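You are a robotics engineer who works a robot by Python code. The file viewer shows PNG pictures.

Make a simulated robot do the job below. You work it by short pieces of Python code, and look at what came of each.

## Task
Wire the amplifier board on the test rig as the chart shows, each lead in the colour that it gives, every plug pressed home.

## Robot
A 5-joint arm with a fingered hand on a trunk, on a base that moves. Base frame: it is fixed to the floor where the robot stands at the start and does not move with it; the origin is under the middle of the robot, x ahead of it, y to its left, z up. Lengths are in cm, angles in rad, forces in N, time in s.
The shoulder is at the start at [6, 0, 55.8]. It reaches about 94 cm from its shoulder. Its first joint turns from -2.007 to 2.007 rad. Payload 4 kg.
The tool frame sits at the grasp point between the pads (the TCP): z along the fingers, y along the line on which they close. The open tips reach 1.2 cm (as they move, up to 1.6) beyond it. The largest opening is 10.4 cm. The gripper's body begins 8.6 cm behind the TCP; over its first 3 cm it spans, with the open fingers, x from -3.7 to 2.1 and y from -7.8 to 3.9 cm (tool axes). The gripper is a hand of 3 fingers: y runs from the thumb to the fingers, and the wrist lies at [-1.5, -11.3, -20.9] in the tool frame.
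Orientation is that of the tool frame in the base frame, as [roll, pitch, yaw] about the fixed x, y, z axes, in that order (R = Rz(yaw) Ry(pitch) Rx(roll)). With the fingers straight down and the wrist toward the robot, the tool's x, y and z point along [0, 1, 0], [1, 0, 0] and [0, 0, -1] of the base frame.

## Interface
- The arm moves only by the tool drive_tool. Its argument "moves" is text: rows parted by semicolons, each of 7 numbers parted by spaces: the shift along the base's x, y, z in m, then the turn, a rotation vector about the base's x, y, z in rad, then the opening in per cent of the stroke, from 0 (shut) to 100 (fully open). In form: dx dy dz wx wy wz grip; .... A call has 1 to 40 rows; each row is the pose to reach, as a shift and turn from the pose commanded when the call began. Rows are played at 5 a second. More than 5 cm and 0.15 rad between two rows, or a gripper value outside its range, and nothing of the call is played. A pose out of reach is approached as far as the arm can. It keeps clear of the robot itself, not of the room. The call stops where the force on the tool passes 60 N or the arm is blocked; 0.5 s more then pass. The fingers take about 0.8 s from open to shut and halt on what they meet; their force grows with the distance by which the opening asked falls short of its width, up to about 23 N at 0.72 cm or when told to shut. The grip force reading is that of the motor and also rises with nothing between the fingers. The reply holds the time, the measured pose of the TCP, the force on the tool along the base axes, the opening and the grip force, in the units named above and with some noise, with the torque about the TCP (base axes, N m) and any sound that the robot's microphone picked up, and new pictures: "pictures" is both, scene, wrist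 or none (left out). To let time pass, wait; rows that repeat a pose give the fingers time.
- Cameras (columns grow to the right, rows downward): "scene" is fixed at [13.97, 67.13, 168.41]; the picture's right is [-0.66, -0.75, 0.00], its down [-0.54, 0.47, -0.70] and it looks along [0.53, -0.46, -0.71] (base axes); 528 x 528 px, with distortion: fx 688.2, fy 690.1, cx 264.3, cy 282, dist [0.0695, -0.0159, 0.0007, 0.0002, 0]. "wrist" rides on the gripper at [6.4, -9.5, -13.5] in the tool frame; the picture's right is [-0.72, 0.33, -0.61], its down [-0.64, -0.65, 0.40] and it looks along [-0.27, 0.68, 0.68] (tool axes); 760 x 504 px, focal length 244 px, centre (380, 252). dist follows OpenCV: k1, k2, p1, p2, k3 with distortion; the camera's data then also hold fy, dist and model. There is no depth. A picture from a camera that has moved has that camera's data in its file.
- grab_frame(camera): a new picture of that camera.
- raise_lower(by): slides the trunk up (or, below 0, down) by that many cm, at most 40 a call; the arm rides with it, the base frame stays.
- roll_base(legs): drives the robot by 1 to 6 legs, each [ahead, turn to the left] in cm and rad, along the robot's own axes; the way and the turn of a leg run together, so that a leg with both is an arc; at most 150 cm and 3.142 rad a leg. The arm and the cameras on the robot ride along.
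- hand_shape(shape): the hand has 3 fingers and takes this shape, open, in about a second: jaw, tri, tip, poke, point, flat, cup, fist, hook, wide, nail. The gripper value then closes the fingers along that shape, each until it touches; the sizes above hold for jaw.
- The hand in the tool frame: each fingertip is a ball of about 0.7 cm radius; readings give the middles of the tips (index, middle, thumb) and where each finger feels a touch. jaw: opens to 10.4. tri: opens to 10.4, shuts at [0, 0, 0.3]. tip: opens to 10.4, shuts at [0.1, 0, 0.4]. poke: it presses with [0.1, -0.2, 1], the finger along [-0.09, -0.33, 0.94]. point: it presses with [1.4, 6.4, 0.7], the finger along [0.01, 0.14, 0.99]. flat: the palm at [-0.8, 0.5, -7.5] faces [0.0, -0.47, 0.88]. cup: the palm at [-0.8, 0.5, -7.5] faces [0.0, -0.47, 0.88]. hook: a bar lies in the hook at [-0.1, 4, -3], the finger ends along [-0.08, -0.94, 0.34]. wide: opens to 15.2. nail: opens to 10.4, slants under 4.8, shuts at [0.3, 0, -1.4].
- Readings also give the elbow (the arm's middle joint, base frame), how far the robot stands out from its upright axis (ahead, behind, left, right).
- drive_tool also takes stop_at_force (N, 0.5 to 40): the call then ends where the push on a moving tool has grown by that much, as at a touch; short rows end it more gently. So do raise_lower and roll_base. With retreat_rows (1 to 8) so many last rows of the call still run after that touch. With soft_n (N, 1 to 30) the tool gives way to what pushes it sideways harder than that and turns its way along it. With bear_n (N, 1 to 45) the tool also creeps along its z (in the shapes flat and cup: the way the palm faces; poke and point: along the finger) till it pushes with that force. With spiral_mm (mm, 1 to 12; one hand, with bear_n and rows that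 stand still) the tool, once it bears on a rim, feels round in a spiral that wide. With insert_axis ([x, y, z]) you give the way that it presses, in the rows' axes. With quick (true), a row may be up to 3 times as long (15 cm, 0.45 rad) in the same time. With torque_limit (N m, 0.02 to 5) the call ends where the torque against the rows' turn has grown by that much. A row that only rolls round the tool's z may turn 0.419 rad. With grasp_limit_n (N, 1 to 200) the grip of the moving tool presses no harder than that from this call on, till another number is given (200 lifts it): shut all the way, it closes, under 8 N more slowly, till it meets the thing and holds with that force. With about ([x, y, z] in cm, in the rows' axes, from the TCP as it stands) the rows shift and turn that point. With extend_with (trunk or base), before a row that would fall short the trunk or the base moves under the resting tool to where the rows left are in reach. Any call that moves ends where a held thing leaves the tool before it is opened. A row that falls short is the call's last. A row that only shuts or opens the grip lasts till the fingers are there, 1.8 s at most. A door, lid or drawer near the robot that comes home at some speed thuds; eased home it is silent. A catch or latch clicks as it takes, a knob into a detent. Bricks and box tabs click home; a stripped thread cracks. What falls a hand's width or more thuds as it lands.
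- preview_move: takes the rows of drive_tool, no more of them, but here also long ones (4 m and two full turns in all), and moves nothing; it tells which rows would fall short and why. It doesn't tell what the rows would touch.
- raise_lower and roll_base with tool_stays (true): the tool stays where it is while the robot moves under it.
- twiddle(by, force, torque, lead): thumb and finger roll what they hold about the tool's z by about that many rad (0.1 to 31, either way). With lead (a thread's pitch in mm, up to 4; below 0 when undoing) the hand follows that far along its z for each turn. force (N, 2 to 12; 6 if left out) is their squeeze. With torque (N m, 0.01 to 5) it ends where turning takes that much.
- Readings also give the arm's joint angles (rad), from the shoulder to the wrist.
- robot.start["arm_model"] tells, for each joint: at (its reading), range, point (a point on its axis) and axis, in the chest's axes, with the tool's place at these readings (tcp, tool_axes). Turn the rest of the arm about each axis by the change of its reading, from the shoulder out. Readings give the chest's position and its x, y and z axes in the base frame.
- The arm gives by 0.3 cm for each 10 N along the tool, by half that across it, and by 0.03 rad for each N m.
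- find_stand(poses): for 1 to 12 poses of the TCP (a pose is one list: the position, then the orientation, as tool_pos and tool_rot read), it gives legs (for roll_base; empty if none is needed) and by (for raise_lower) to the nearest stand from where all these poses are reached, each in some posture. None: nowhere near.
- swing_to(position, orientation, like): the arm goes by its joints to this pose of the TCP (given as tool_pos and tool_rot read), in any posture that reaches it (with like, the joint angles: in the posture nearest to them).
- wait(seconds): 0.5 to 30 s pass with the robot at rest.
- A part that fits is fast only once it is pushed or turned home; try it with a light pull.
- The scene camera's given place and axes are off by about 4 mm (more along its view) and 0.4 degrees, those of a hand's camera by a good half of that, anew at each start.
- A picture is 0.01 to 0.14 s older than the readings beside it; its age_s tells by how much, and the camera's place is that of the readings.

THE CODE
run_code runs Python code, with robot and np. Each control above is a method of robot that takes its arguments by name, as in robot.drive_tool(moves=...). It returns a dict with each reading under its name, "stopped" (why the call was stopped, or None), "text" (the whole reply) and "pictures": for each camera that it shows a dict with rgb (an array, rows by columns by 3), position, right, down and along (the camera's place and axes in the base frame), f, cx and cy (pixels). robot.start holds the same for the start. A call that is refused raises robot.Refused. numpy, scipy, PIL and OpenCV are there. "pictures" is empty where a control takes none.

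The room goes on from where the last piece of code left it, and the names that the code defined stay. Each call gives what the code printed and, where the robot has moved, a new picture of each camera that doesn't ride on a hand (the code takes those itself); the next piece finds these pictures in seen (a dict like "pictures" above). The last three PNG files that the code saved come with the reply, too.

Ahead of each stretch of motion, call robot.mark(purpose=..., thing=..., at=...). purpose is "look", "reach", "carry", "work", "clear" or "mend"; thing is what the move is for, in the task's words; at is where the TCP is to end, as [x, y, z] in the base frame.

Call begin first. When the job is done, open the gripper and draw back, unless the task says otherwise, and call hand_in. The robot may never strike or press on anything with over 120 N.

Request:
begin()

```text
The code runs in /workdir/runs/start0.
t: 0.0
tool_pos: [13.6, 28.22, 121.21]
tool_rot: [2.144, -0.093, 2.822]
force: [1.2, 0.5, 0.2]
torque: [-0.01, 0.03, -0.03]
width: 10.38
gripper_force: 0.1
shape: jaw
fingertips: [[0.6, 5.78, 0.32], [-1.12, 6.04, 0.38], [0.0, -6.03, 0.21]]
joint angles: [-1.246, -0.311, 0.0, 0.761, 0.0, 1.047, 0.093]
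elbow: [3.87, -6.5, 89.4]
trunk travel left (down, up): [-7.1, 91.9]
robot x, y, heading: [-0.0, 0.09, 0.002]
stands out: [28.6, 28.6, 32.6, 32.6]
chest position: [0.06, 0.0, 55.85]
chest axes: [[1.0, 0.0, 0.0], [0.0, 1.0, -0.0001], [0.0, 0.0001, 1.0]]
at 0 s; pictures: scene
```

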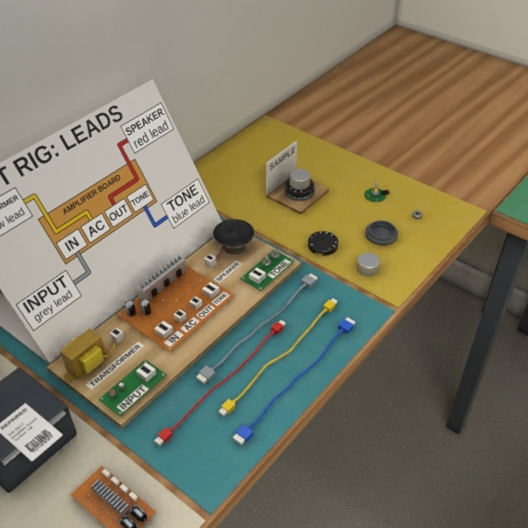

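```python
import pprint
from PIL import Image
s=robot.start
for k,v in s.items():
    if k not in('pictures','text'): print(k, v)
print(s['pictures'].keys())
for c,p in s['pictures'].items():
    print(c,{k:v for k,v in p.items() if k!='rgb'})
im=Image.fromarray(s['pictures']['scene']['rgb'])
im.resize((1584,1584),Image.LANCZOS).save('s0.png')
w=robot.grab_frame(camera='wrist')
print(w['text'])
print({k:v for k,v in w['pictures']['wrist'].items() if k!='rgb'})
Image.fromarray(w['pictures']['wrist']['rgb']).save('w0.png')
```

```text
stopped None
t 0.0
tool_pos [13.6, 28.22, 121.21]
tool_rot [2.144, -0.093, 2.822]
force [1.2, 0.5, 0.2]
torque [-0.01, 0.03, -0.03]
width 10.38
gripper_force 0.1
shape jaw
fingertips [[0.6, 5.78, 0.32], [-1.12, 6.04, 0.38], [0.0, -6.03, 0.21]]
joint angles [-1.246, -0.311, 0.0, 0.761, 0.0, 1.047, 0.093]
elbow [3.87, -6.5, 89.4]
trunk travel left (down, up) [-7.1, 91.9]
robot x, y, heading [-0.0, 0.09, 0.002]
stands out [28.6, 28.6, 32.6, 32.6]
chest position [0.06, 0.0, 55.85]
chest axes [[1.0, 0.0, 0.0], [0.0, 1.0, -0.0001], [0.0, 0.0001, 1.0]]
arm_model {'at': [-1.24582, -0.30997, 0.0, 0.76184, 0.0, 1.0472, 0.09338], 'range': [[-1.95477, 1.95477], [-0.31416, 2.70526], [0.0, 0.0], [0.03491, 2.56563], [0.0, 0.0], [-2.00713, 2.00713], [-3.00197, 3.00197]], 'point': [[6.0, 0.0, -9.99], [6.0, 0.0, 0.01], [5.01, -2.95, 9.7], [3.83, -6.45, 33.47], [4.34, -4.94, 45.31], [7.7, 5.04, 67.0], [9.93, 11.65, 67.51]], 'axis': [[0.0, 0.0001, -1.0], [-0.9476, 0.3193, 0.0], [0.0, 0.0, 0.0], [-0.9476, 0.3193, 0.0], [0.0, 0.0, 0.0], [-0.9476, 0.3193, 0.0], [0.3185, 0.9452, 0.0719]], 'slides': [False, False, False, False, False, False, False], 'tcp': [13.54, 28.1, 65.33], 'tool_axes': [[-0.9457, 0.3116, 0.093], [0.244, 0.4909, 0.8363], [0.2149, 0.8136, -0.5402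]]}
dict_keys(['scene', 'wrist'])
scene {'position': array([ 13.97,  67.13, 168.41]), 'right': array([-0.6608, -0.7506,  0.    ]), 'down': array([-0.5354,  0.4713, -0.7008]), 'along': array([ 0.5261, -0.4631, -0.7133]), 'f': 688.2, 'cx': 264.3, 'cy': 282.0, 'fy': 690.1, 'dist': array([ 0.0695, -0.0159,  0.0007,  0.0002,  0.    ]), 'model': 'radial', 'age_s': 0.107}
wrist {'position': array([  2.32,  14.43, 121.14]), 'right': array([ 0.6287, -0.5624,  0.5372]), 'down': array([ 0.5336, -0.1904, -0.8239]), 'along': array([0.5656, 0.8047, 0.1803]), 'f': 244.3, 'cx': 380.0, 'cy': 252.0, 'age_s': 0.037}
taken
{'position': array([  2.32,  14.43, 121.14]), 'right': array([ 0.6287, -0.5624,  0.5372]), 'down': array([ 0.5336, -0.1904, -0.8239]), 'along': array([0.5656, 0.8047, 0.1803]), 'f': 244.3, 'cx': 380.0, 'cy': 252.0, 'age_s': 0.037}
at 0 s; pictures: s0.png, w0.png
```

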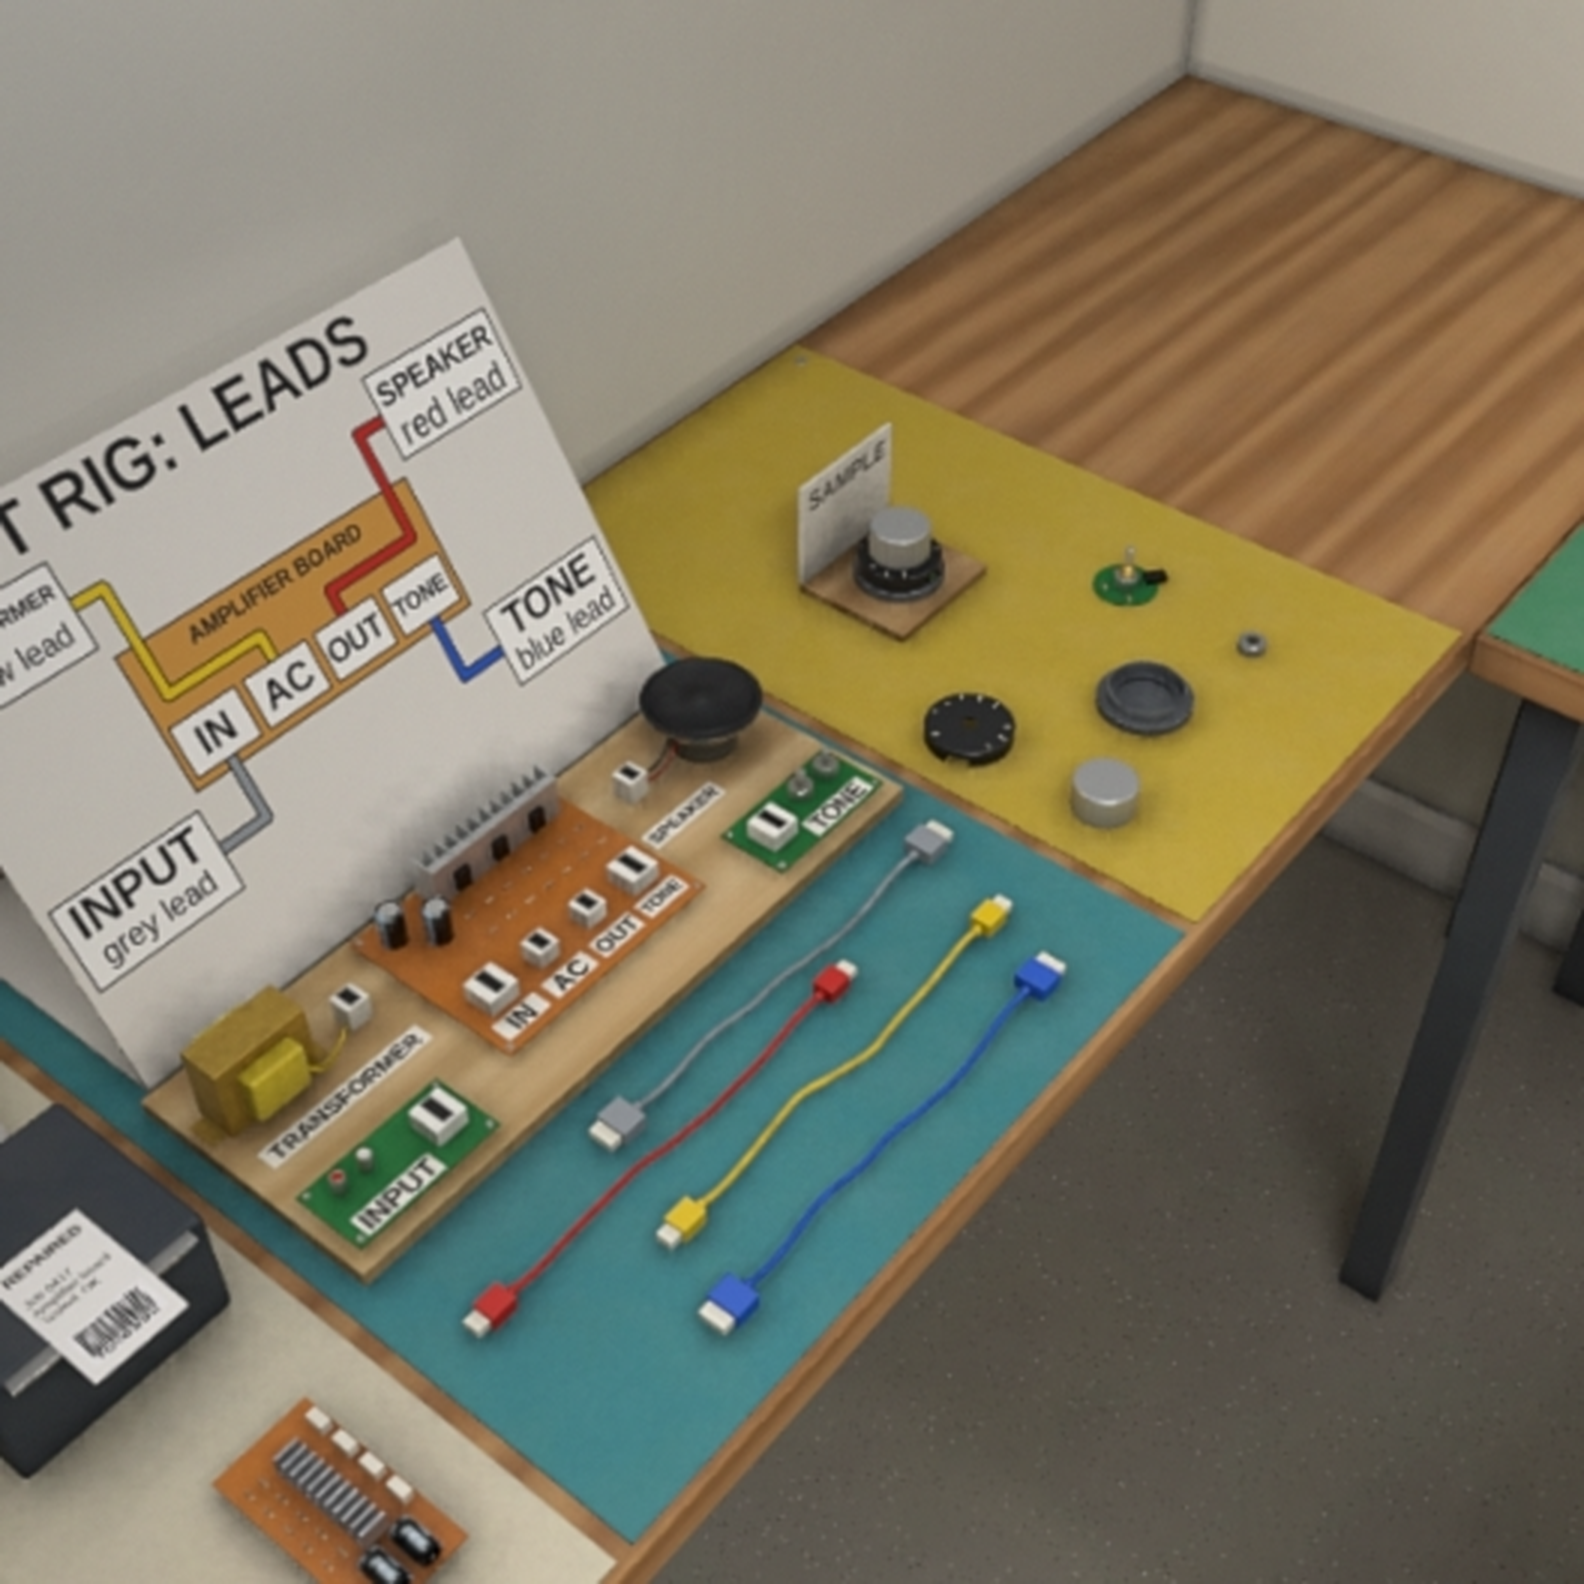

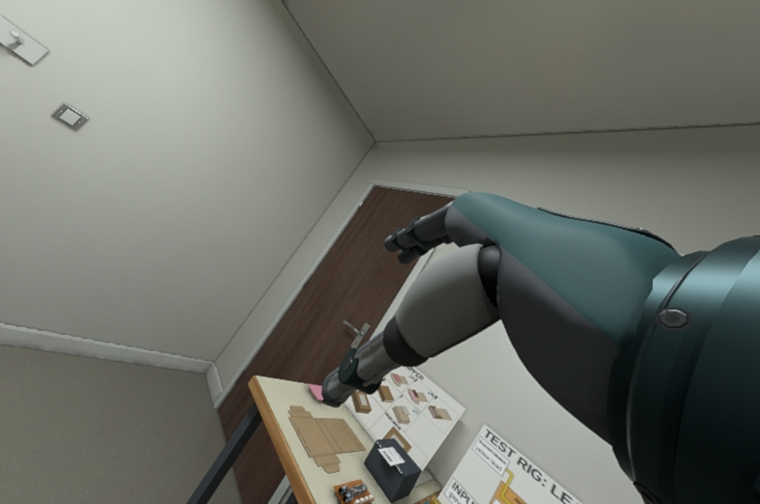

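```python
import cv2
from scipy.spatial.transform import Rotation as Rot
np.set_printoptions(precision=3,suppress=True,linewidth=160)
def grab(cam,n=6):
    ps=[robot.grab_frame(camera=cam)['pictures'][cam] for _ in range(n)]
    p=dict(ps[-1]); p['rgb']=np.mean([q['rgb'].astype(np.float32) for q in ps],0)
    for k in('position','right','down','along'): p[k]=np.mean([q[k] for q in ps],0)
    return p
def crop(p,x0,y0,x1,y1,k,name,grid=10,pts=None,gain=1.0):
    a=np.clip(p['rgb'].astype(np.float32)*gain,0,255)
    M=np.array([[k,0,-(x0)*k],[0,k,-(y0)*k]],float)
    o=cv2.warpAffine(a,M,(int((x1-x0)*k),int((y1-y0)*k)),flags=cv2.INTER_CUBIC)
    o=np.clip(o,0,255).astype(np.uint8).copy()
    if grid:
        for x in range(int(np.ceil(x0/grid))*grid,int(x1),grid):
            X=int((x-x0)*k); cv2.line(o,(X,0),(X,8),(255,255,0),1); cv2.putText(o,str(x),(X+2,20),0,0.4,(255,255,0),1)
        for y in range(int(np.ceil(y0/grid))*grid,int(y1),grid):
            Y=int((y-y0)*k); cv2.line(o,(0,Y),(8,Y),(255,255,0),1); cv2.putText(o,str(y),(10,Y+4),0,0.4,(255,255,0),1)
    if pts is not None:
        for q in pts:
            cv2.drawMarker(o,(int(round((q[0]-x0)*k)),int(round((q[1]-y0)*k))),(255,0,255),cv2.MARKER_CROSS,9,1)
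    if name: Image.fromarray(o).save(name)
    return o
def KD(p):
    K=np.array([[p['f'],0,p['cx']],[0,p.get('fy',p['f']),p['cy']],[0,0,1.]])
    return K,np.array(p.get('dist',np.zeros(5)),float)
def camR(p):
    R=np.array([p['right'],p['down'],p['along']],float)
    u,_,vt=np.linalg.svd(R); return u@vt
def ray(p,uv):
    K,D=KD(p); n=cv2.undistortPoints(np.array([[uv]],float),K,D)[0,0]
    d=camR(p).T@np.array([n[0],n[1],1.]); return d/np.linalg.norm(d)
def onz(p,uv,z):
    d=ray(p,uv); o=np.array(p['position']); return o+d*(z-o[2])/d[2]
def proj(p,P):
    K,D=KD(p); P=np.atleast_2d(np.array(P,float))
    c=(P-np.array(p['position']))@camR(p).T
    return cv2.projectPoints(c,np.zeros(3),np.zeros(3),K,D)[0][:,0,:]
def tri(obs):
    A=np.zeros((3,3));b=np.zeros(3)
    for p,uv in obs:
        d=ray(p,uv);M=np.eye(3)-np.outer(d,d);A+=M;b+=M@np.array(p['position'])
    X=np.linalg.solve(A,b)
    return X,[np.round(proj(p,X)[0]-np.array(uv),1) for p,uv in obs]
S0=grab('scene',12); W0=grab('wrist',12)
crop(S0,0,340,240,528,6,'a.png')
crop(W0,300,400,520,504,7,'b.png')
crop(S0,90,230,310,420,7,'c.png')
```

```text
at 0 s; pictures: a.png, b.png, c.png
```

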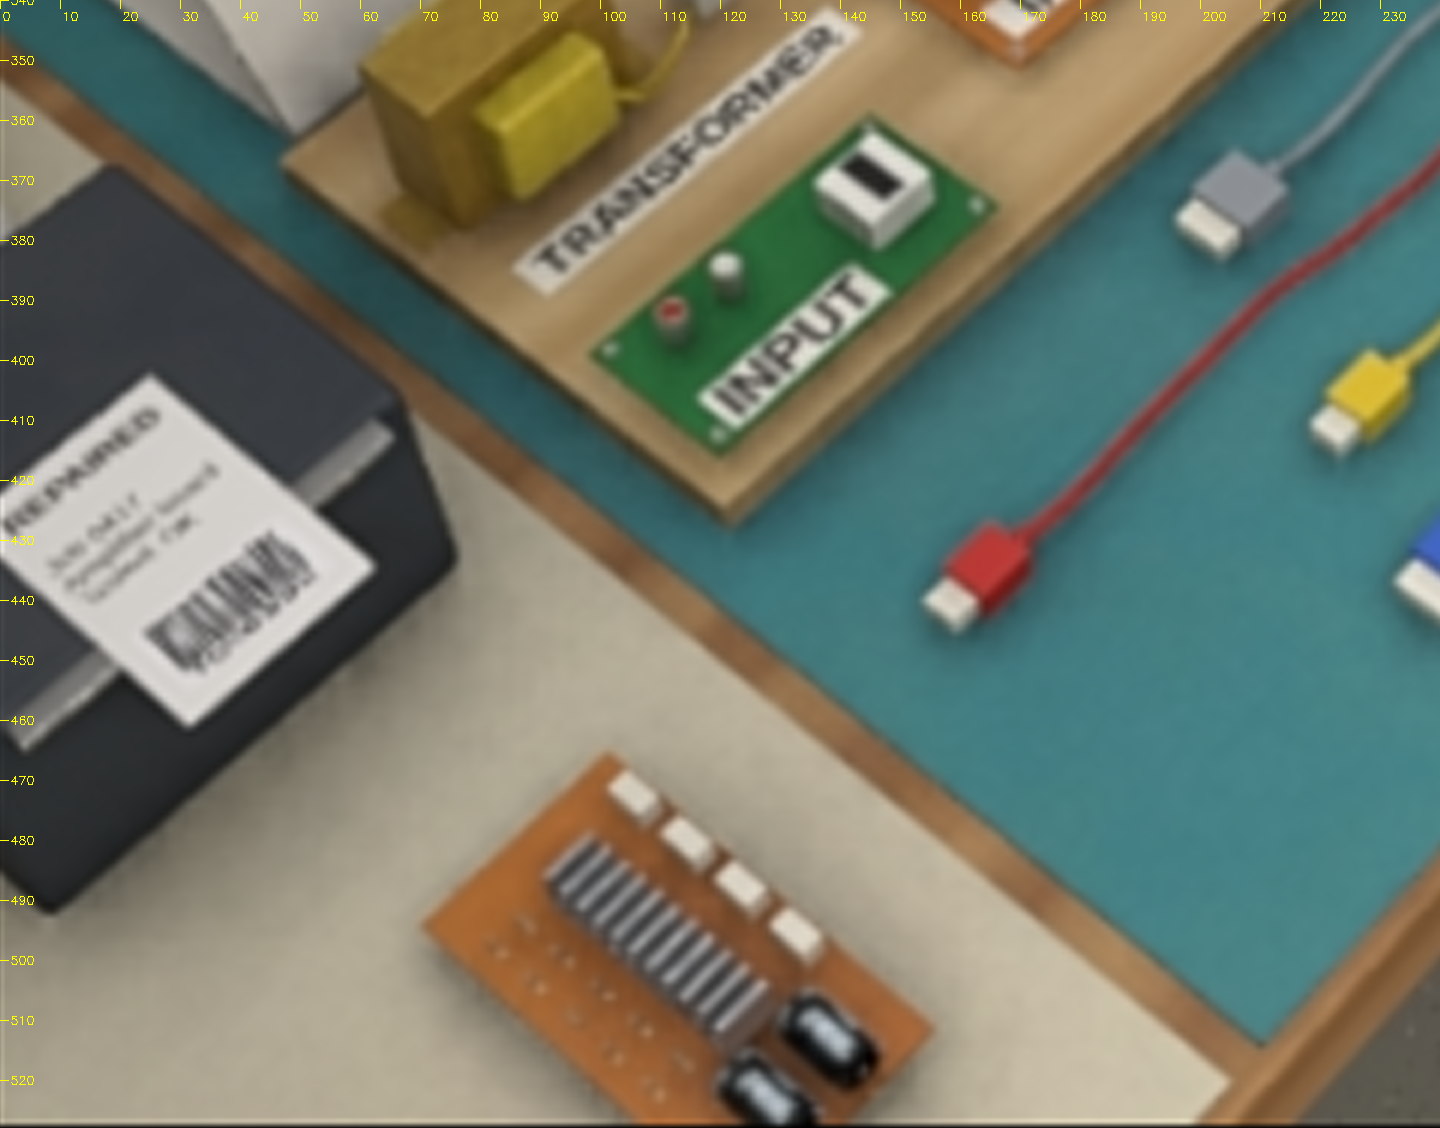

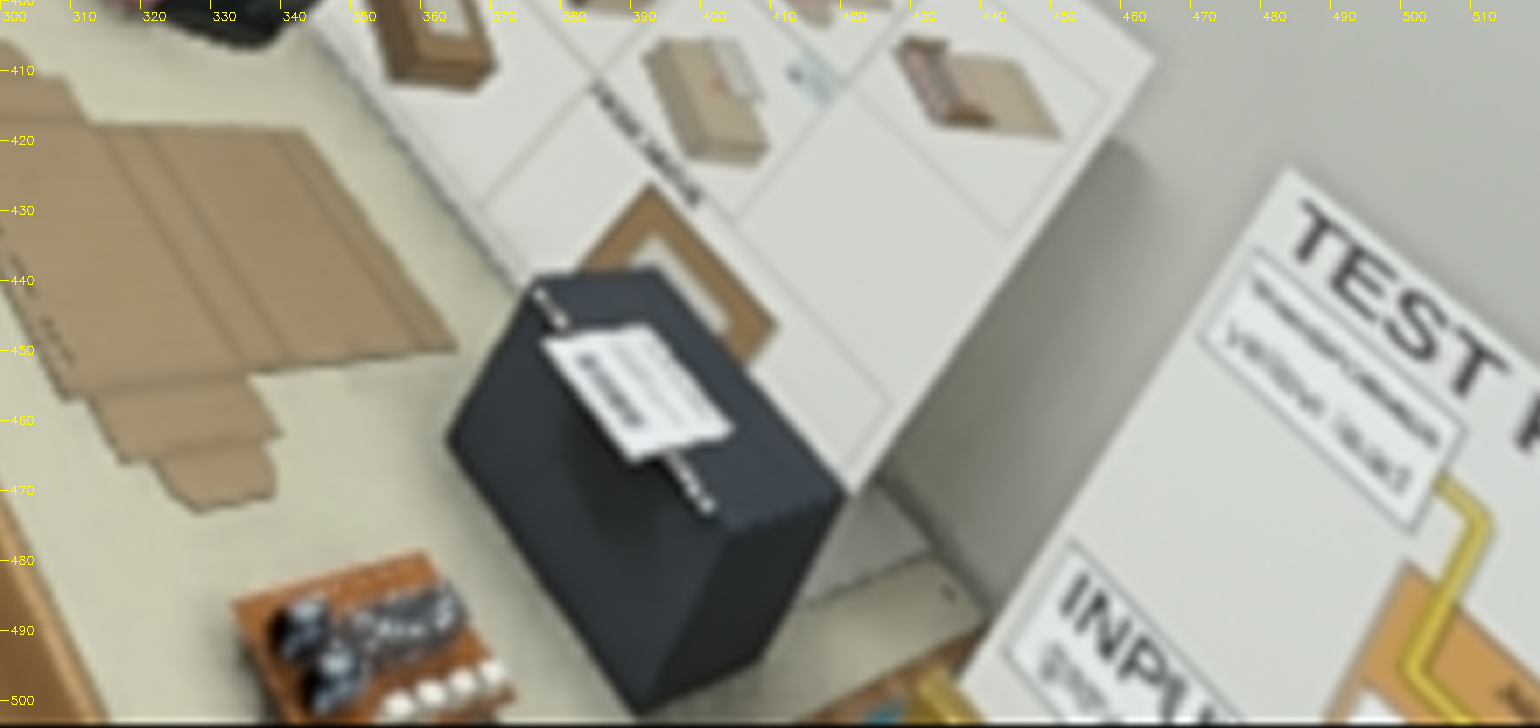

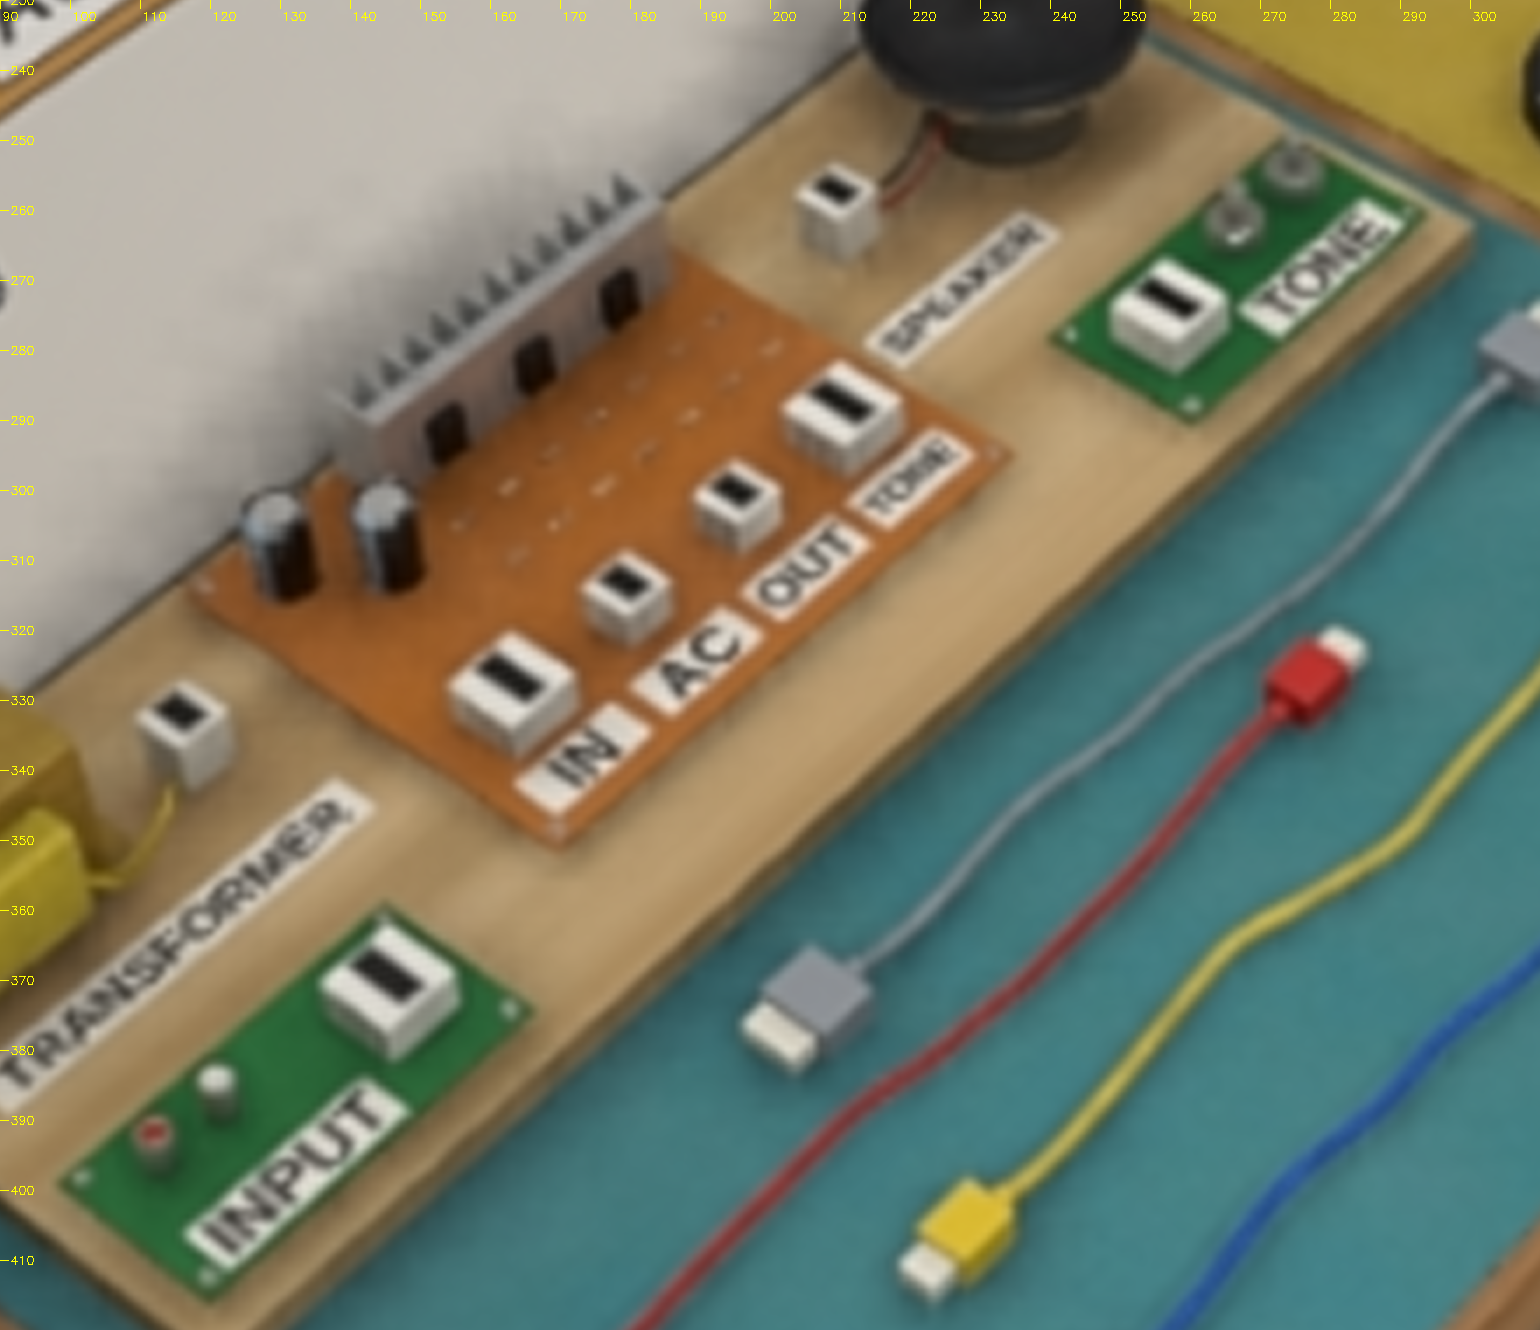

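```python
pairs={'orange far-right':((101.5,465.5),(373.5,499.5)),'orange far-left':((70.5,494),(360.5,479)),
'box bottom front right':((76,434),(391,502.5)),'box top back right':((18.5,367),(421,470.5)),'label near right':((62.5,434.5),(390,466)),'label far right':((25,402.5),(404.5,461.5)),'label near left':((31.5,461),(377.5,449)),
'box bottom front left':((8,492.5),(363.5,463)),'chart INPUT tl':((16.5,304.5),(453,477)),'chart board tl':((38.5,219),(501,480))}
for k,(a,b) in pairs.items(): print(k,tri([(S0,a),(W0,b)]))
crop(S0,190,260,370,460,8,'a.png')
```

```text
orange far-right (array([66.193, 51.319, 81.8  ]), [array([ 0.1, -1.2]), array([-0.6, -0. ])])
orange far-left (array([65.398, 56.603, 81.77 ]), [array([ 0.1, -1.7]), array([-0.8, -0.1])])
box bottom front right (array([73.634, 51.154, 80.915]), [array([ 0.2, -1.7]), array([-0.9, -0.1])])
box top back right (array([84.096, 52.95 , 87.863]), [array([ 0.1, -0.6]), array([-0.3, -0. ])])
label near right (array([69.969, 53.849, 87.836]), [array([ 0.1, -1.1]), array([-0.5, -0. ])])
label far right (array([77.662, 55.165, 88.238]), [array([ 0.2, -1.3]), array([-0.6, -0. ])])
label near left (array([68.982, 58.815, 88.051]), [array([ 0.1, -1.1]), array([-0.5, -0. ])])
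box bottom front left (array([71.836, 62.603, 80.826]), [array([ 0.2, -2. ]), array([-0.9, -0.1])])
chart INPUT tl (array([92.754, 48.032, 90.685]), [array([ 0.2, -0.8]), array([-0.4, -0. ])])
chart board tl (array([99.061, 38.959, 98.429]), [array([ 0. , -0.1]), array([-0.1,  0. ])])
at 0 s; pictures: a.png
```

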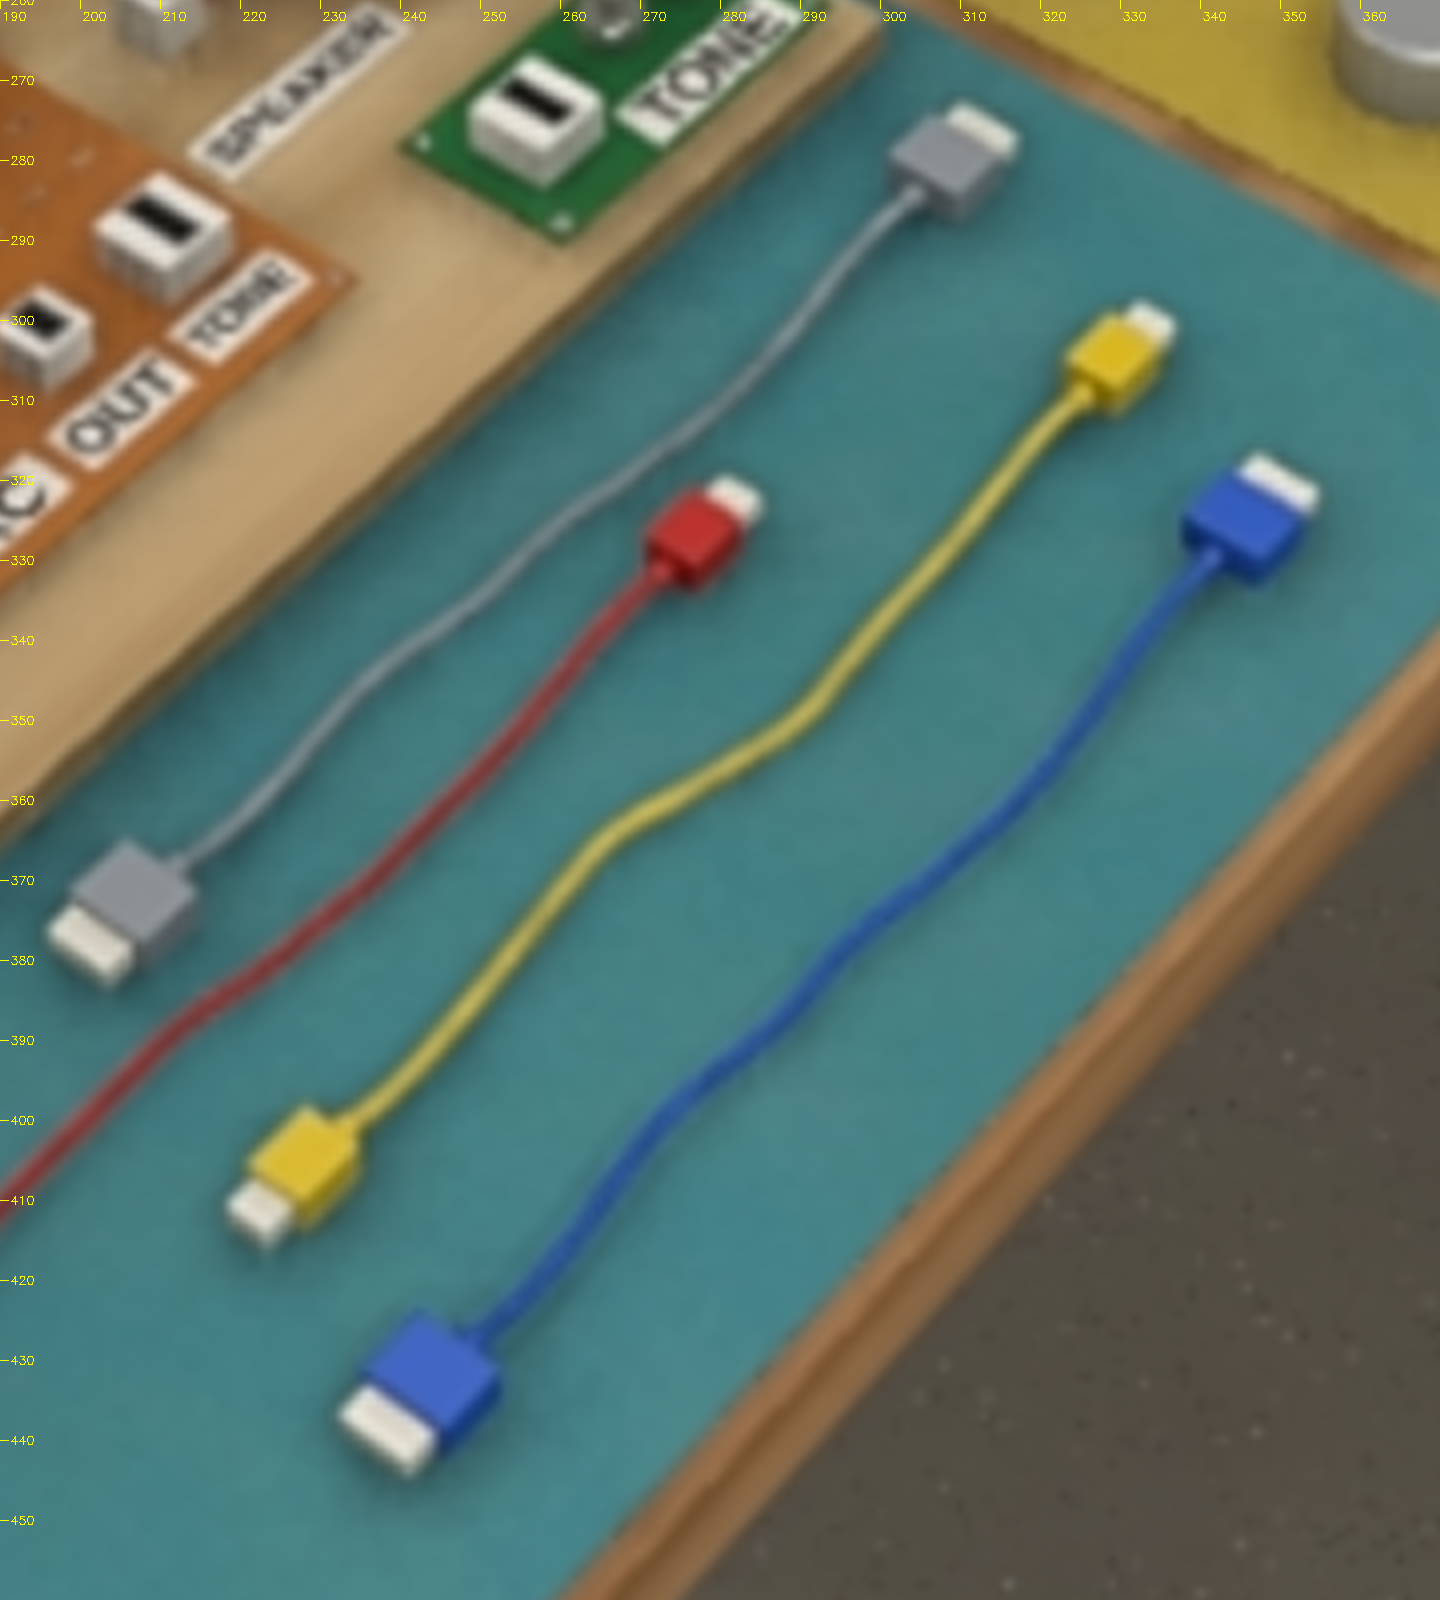

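```python
def ortho(p,z,x0,x1,y0,y1,k,name,grid=5,gain=1.0,pts=None):
    # picture: up=+x, left=+y
    xs=x1-(np.arange(int((x1-x0)*k)))/k; ys=y1-(np.arange(int((y1-y0)*k)))/k
    Y,X=np.meshgrid(ys,xs)
    P=np.stack([X,Y,np.full_like(X,z)],-1).reshape(-1,3)
    c=(P-np.array(p['position']))@camR(p).T
    K,D=KD(p); zz=np.maximum(c[:,2],1e-3); a=c[:,0]/zz;b=c[:,1]/zz;r=a*a+b*b
    f=1+D[0]*r+D[1]*r*r
    u=K[0,0]*(a*f+2*D[2]*a*b+D[3]*(r+2*a*a))+K[0,2]; v=K[1,1]*(b*f+D[2]*(r+2*b*b)+2*D[3]*a*b)+K[1,2]
    o=cv2.remap(p['rgb'].astype(np.float32),u.reshape(X.shape).astype(np.float32),v.reshape(X.shape).astype(np.float32),cv2.INTER_CUBIC)
    o=np.clip(o*gain,0,255).astype(np.uint8).copy()
    if grid:
        for y in np.arange(np.ceil(y0/grid)*grid,y1,grid):
            X_=int(round((y1-y)*k)); cv2.line(o,(X_,0),(X_,8),(255,255,0),1); cv2.putText(o,'%g'%y,(X_+2,20),0,0.4,(255,255,0),1)
            for x in np.arange(np.ceil(x0/grid)*grid,x1,grid): cv2.circle(o,(X_,int(round((x1-x)*k))),1,(255,255,0),-1)
        for x in np.arange(np.ceil(x0/grid)*grid,x1,grid):
            Y_=int(round((x1-x)*k)); cv2.line(o,(0,Y_),(8,Y_),(255,255,0),1); cv2.putText(o,'%g'%x,(10,Y_+4),0,0.4,(255,255,0),1)
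    if pts is not None:
        for q in pts: cv2.drawMarker(o,(int(round((y1-q[1])*k)),int(round((x1-q[0])*k))),(255,0,255),cv2.MARKER_CROSS,11,1)
    if name: Image.fromarray(o).save(name)
    return o
ortho(S0,81,45,100,-10,60,20,'a.png')
sockpx={'INPUT':(145,369.3),'TRANS':(115.7,331.7),'IN':(163,326.8),'AC':(179.2,313.2),'OUT':(195.2,300.3),'TONE':(209.8,287.3),'SPK':(209.2,257),'TONE2':(256.8,272.6)}
for k,v in sockpx.items(): print(k,onz(S0,v,83.6))
plugpx={'grey L':(206.3,371),'grey R':(308,279.3),'red L':(164.5,433.5),'red R':(276.7,326.3),'yel L':(228,404.5),'yel R':(329.3,304.2),'blue L':(244,431.3),'blue R':(345.5,324.2)}
for k,v in plugpx.items(): print(k,onz(S0,v,81.7))
print(onz(S0,(455,433),0),onz(S0,(210,514),80.7),onz(S0,(394,311),80.7),onz(S0,(396,25),80.7))
```

```text
INPUT [74.563 38.145 83.6  ]
TRANS [83.926 37.388 83.6  ]
IN [79.75  31.106 83.6  ]
AC [80.4   27.385 83.6  ]
OUT [80.97 23.64 83.6 ]
TONE [81.737 19.92  83.6  ]
SPK [87.735 15.339 83.6  ]
TONE2 [79.112 11.534 83.6  ]
grey L [69.301 30.518 81.7  ]
grey R [73.303  4.579 81.7  ]
red L [64.461 41.926 81.7  ]
red R [68.837 16.087 81.7  ]
yel L [62.229 31.906 81.7  ]
yel R [66.585  5.996 81.7  ]
blue L [57.114 33.08  81.7  ]
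blue R [61.622  7.179 81.7  ]
[ 58.436 -43.24    0.   ] [50.958 44.228 80.7  ] [58.784 -1.892 80.7  ] [129.287 -82.981  80.7  ]
at 0 s; pictures: a.png
```

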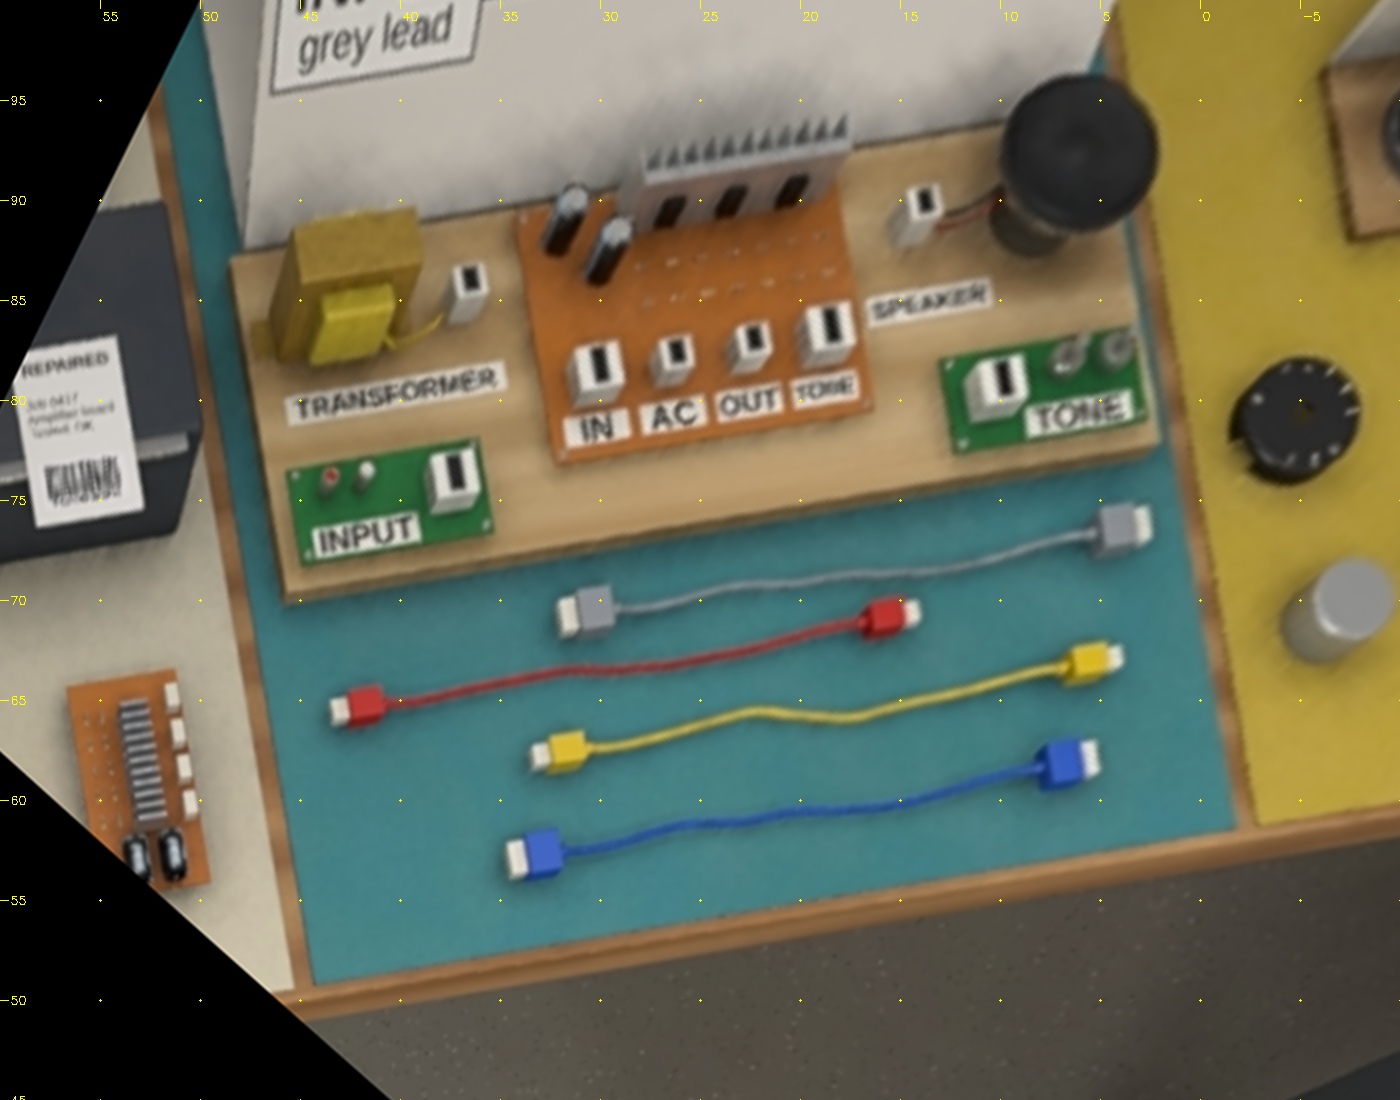

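```python
import time
TH=np.radians(9.7)
def Rz(a): return Rot.from_rotvec([0,0,a]).as_matrix()
def Rx(a): return Rot.from_rotvec([a,0,0]).as_matrix()
def Ry(a): return Rot.from_rotvec([0,a,0]).as_matrix()
RB=Rz(TH)
def toB(P): return RB.T@np.array(P,float)
def frB(P): return RB@np.array(P,float)
for nm,uv,z in [('side corner',(492,213),80.7),('side edge',(527,225),80.7),('side edge2',(527,174),80.7),('bench edge end',(490,214),80.7),('leg foot a',(447,427),0),('leg foot b',(459,433.5),0),('leg top a',(507,234),77),('leg top b',(523,240),77),('leg2',(519,329),0),('edge',(205,521),80.7),('edge',(394,314),80.7)]:
    print(nm,toB(onz(S0,uv,z)))
crop(S0,400,150,528,450,4,'a.png')
am=robot.start['arm_model']
IDX=[0,1,3,5,6]
q0=np.array(am['at'])[IDX]; PT=np.array(am['point'])[IDX]; AX=np.array(am['axis'])[IDX]; AX/=np.linalg.norm(AX,axis=1)[:,None]
T0=np.array(am['tcp']); R0=np.array(am['tool_axes']).T
u_,_,v_=np.linalg.svd(R0); R0=u_@v_
def fk_local(q,links=False):
    R=np.eye(3);t=np.zeros(3);L=[]
    for i in range(5):
        L.append(R@PT[i]+t)
        Ri=Rot.from_rotvec(AX[i]*(q[i]-q0[i])).as_matrix()
        t=R@(PT[i]-Ri@PT[i])+t; R=R@Ri
    if links: return R@T0+t,R@R0,L
    return R@T0+t,R@R0
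p,R,L=fk_local(np.zeros(5),True); print(p);print(R);print(np.array(L))
print(Rot.from_euler('xyz',robot.start['tool_rot']).as_matrix()-R0)
def pick_R(head,alpha,ch):
    # head: heading of plug tip (bench frame, rad); ch=+1 tip left of arm, -1 right
    d=np.array([np.cos(head),np.sin(head),0]); y=Rz(-ch*np.pi/2)@d
    z=np.cos(alpha)*np.array([0,0,-1.])+np.sin(alpha)*d
    return RB@np.array([np.cross(y,z),y,z]).T
def pose(P,R): return list(np.round(P,2))+list(np.round(Rot.from_matrix(R).as_euler('xyz'),4))
for al in(0,30,45,55):
    r=robot.find_stand(poses=[[float(x) for x in pose([69.3,30.5,81.5],pick_R(np.pi/2,np.radians(al),1))]]); print(al,r['text'])
```

```text
side corner [ 56.383 -46.072  80.7  ]
side edge [ 49.593 -46.91   80.7  ]
side edge2 [ 56.458 -62.123  80.7  ]
bench edge end [ 56.548 -45.551  80.7  ]
leg foot a [ 52.964 -52.795   0.   ]
leg foot b [ 49.381 -53.03    0.   ]
leg top a [ 52.513 -46.601  77.   ]
leg top b [ 49.333 -46.887  77.   ]
leg2 [ 52.808 -99.636   0.   ]
edge [57.55  36.137 80.7  ]
edge [ 57.264 -11.179  80.7  ]
[ 9.523  1.497 92.947]
[[ 0.    -0.799  0.602]
 [ 1.    -0.    -0.   ]
 [ 0.     0.602  0.799]]
[[ 6.     0.    -9.99 ]
 [ 6.001 -0.001  0.01 ]
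 [ 9.73  -0.006 33.951]
 [ 5.999 -0.007 69.41 ]
 [ 5.991 -0.01  76.405]]
[[ 0.     0.     0.001]
 [ 0.001 -0.001 -0.   ]
 [-0.     0.     0.   ]]
0 legs: [[0.0, 0.785], [31.82, 0.0], [0.0, -0.785]]
by: 0.0
30 legs: [[0.0, -0.244], [30.92, 0.0], [0.0, 0.506]]
by: 0.0
45 legs: None
by: None
55 legs: None
by: None
at 0 s; pictures: scene, a.png
```

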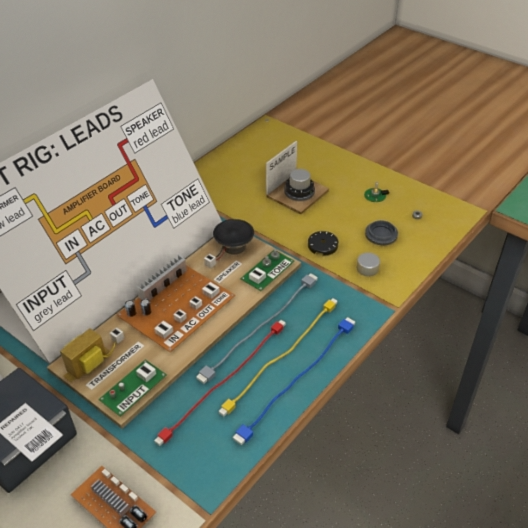

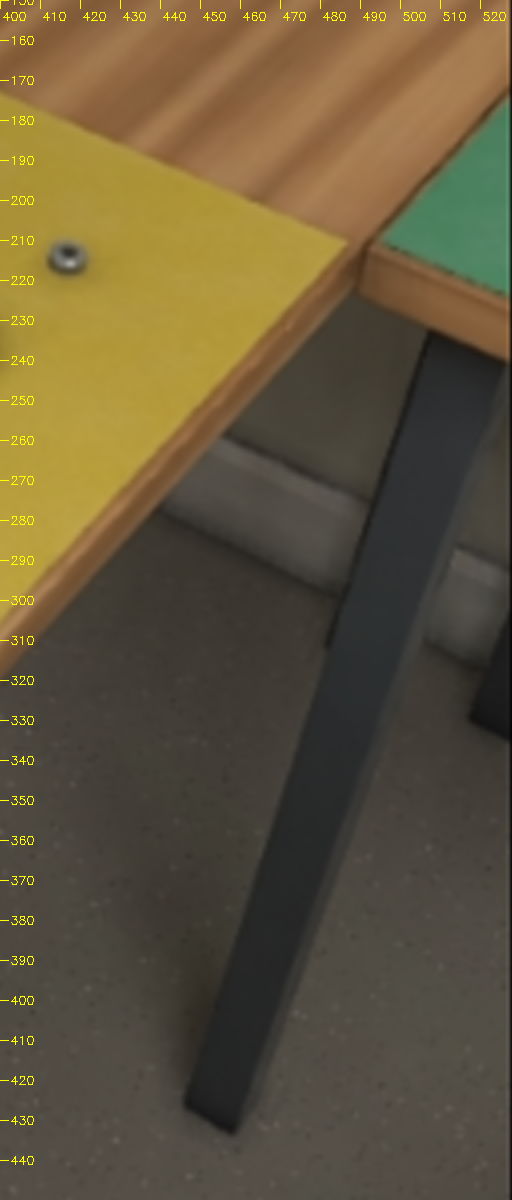

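```python
from scipy.optimize import least_squares
QLO=np.array(am['range'])[IDX,0]; QHI=np.array(am['range'])[IDX,1]
def eul(r): return Rot.from_euler('xyz',r).as_matrix()
def rowstr(P0,Rc,poses,g):
    out=[]
    for i,(P,R) in enumerate(poses):
        gi=g[i] if hasattr(g,'__len__') else g
        out.append(' '.join('%.5f'%x for x in list((np.array(P)-P0)/100)+list(Rot.from_matrix(R@Rc.T).as_rotvec()))+' %.1f'%gi)
    return '; '.join(out)
Pc=np.array(robot.start['tool_pos']);Rc=eul(robot.start['tool_rot'])
chest=np.array(robot.start['chest position'])
def fkw(q): 
    p,R=fk_local(np.array(q,float)); return p+chest,R
def arm_q(az,r,z,pitch,roll):
    def f(x):
        p,R=fk_local(np.array([0,x[0],x[1],pitch-x[0]-x[1],roll])); return [p[0]-r,p[2]+chest[2]-z]
    s=least_squares(f,[0.8,1.3],bounds=([QLO[1],QLO[2]],[QHI[1],QHI[2]]))
    return np.array([-az,s.x[0],s.x[1],pitch-s.x[0]-s.x[1],roll]),s.cost
for az in (0,np.pi/2):
  for r in (25,32,40,50):
    q,c=arm_q(az,r,45,np.pi,0)
    ps=[fkw(q0+(q-q0)*t) for t in (0.25,0.5,0.75,1)]
    for z in range(42,2,-4):
        q2,c=arm_q(az,r,z,np.pi,0); ps.append(fkw(q2))
    res=robot.preview_move(moves=rowstr(Pc,Rc,ps,100))
    print(az,r,[round(p[0][2]) for p in ps],res['text'])
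```

```text
0 25 [103, 82, 61, 46, 43, 39, 34, 30, 25, 21, 18, 14, 10, 6] would fall short: row 1, 2, 3, 4, 5, 6, 7, 8, 9, 10, 11, 12, 13, 14 (row 1: joint 2 at its end (1 is at the shoulder); short by 23.0 cm and 0.471 rad; no clear posture reaches the last pose from here; it does with the base -10.0 cm ahead and 0.0 to the left; with extend_with the robot looks for a place from which the rows are in reach)
fingertips at the last pose, as now bent (base frame): [[29.4, 2.0, 2.2], [29.5, 0.3, 2.1], [20.2, 1.4, 9.3]]
0 32 [103, 81, 61, 45, 42, 38, 34, 30, 26, 22, 18, 14, 10, 6] would fall short: row 1, 2, 3, 4, 5, 6, 7, 8, 9, 10, 11, 12, 13, 14 (row 1: joint 2 at its end (1 is at the shoulder); short by 23.2 cm and 0.454 rad; no clear posture reaches the last pose from here; it does with the base -10.0 cm ahead and 0.0 to the left; with extend_with the robot looks for a place from which the rows are in reach)
fingertips at the last pose, as now bent (base frame): [[36.4, 2.0, 2.2], [36.5, 0.3, 2.1], [27.2, 1.4, 9.3]]
0 40 [104, 82, 61, 45, 42, 38, 34, 30, 26, 22, 18, 14, 10, 6] would fall short: row 1, 2 (row 1: joint 2 at its end (1 is at the shoulder); short by 23.8 cm and 0.454 rad; another posture of the arm reaches the last pose; with extend_with the robot looks for a place from which the rows are in reach)
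fingertips at the last pose, as now bent (base frame): [[44.4, 2.0, 2.2], [44.5, 0.3, 2.1], [35.2, 1.4, 9.3]]
0 50 [104, 84, 63, 45, 42, 38, 34, 30, 26, 22, 18, 14, 10, 6] would fall short: row 1, 2 (row 1: joint 2 at its end (1 is at the shoulder); short by 24.2 cm and 0.454 rad; another posture of the arm reaches the last pose; with extend_with the robot looks for a place from which the rows are in reach)
fingertips at the last pose, as now bent (base frame): [[54.4, 2.0, 2.2], [54.5, 0.3, 2.1], [45.2, 1.4, 9.3]]
1.5707963267948966 25 [103, 82, 61, 46, 43, 39, 34, 30, 25, 21, 18, 14, 10, 6] would fall short: row 1, 2, 3, 4, 5, 6, 7, 8, 9, 10, 11, 12, 13, 14 (row 1: joint 2 at its end (1 is at the shoulder); short by 19.4 cm and 0.367 rad; no clear posture reaches the last pose from here; it does with the base -30.0 cm ahead and 0.0 to the left; with extend_with the robot looks for a place from which the rows are in reach)
fingertips at the last pose, as now bent (base frame): [[3.9, 23.3, 2.2], [5.6, 23.4, 2.1], [4.5, 14.1, 9.3]]
1.5707963267948966 32 [103, 81, 61, 45, 42, 38, 34, 30, 26, 22, 18, 14, 10, 6] would fall short: row 1, 2, 3, 4, 5, 6, 7, 8, 9, 10, 11, 12, 13, 14 (row 1: joint 2 at its end (1 is at the shoulder); short by 19.1 cm and 0.349 rad; no clear posture reaches the last pose from here; it does with the base -20.0 cm ahead and 0.0 to the left; with extend_with the robot looks for a place from which the rows are in reach)
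fingertips at the last pose, as now bent (base frame): [[3.9, 30.3, 2.2], [5.6, 30.4, 2.1], [4.5, 21.1, 9.3]]
1.5707963267948966 40 [104, 82, 61, 45, 42, 38, 34, 30, 26, 22, 18, 14, 10, 6] would fall short: row 1, 2, 3, 4, 5, 6, 7, 8, 9, 10, 11, 12, 13, 14 (row 1: the arm would meet the robot's body; short by 9.5 cm and 0.175 rad; no clear posture reaches the last pose from here; it does with the base -10.0 cm ahead and 0.0 to the left; it does with the tool turned by [-0.262, 0.0, 0.0] rad about the base axes; with extend_with the robot looks for a place from which the rows are in reach)
fingertips at the last pose, as now bent (base frame): [[3.9, 38.3, 2.2], [5.6, 38.4, 2.1], [4.5, 29.1, 9.3]]
1.5707963267948966 50 [104, 84, 63, 45, 42, 38, 34, 30, 26, 22, 18, 14, 10, 6] would fall short: row 1, 2, 3, 4, 5, 6, 7, 8, 9, 10, 11, 12, 13, 14 (row 1: the arm would meet the robot's body; short by 10.3 cm and 0.192 rad; another posture of the arm reaches the last pose; with extend_with the robot looks for a place from which the rows are in reach)
fingertips at the last pose, as now bent (base frame): [[3.9, 48.3, 2.2], [5.6, 48.4, 2.1], [4.5, 39.1, 9.3]]
at 0 s; pictures: scene
```

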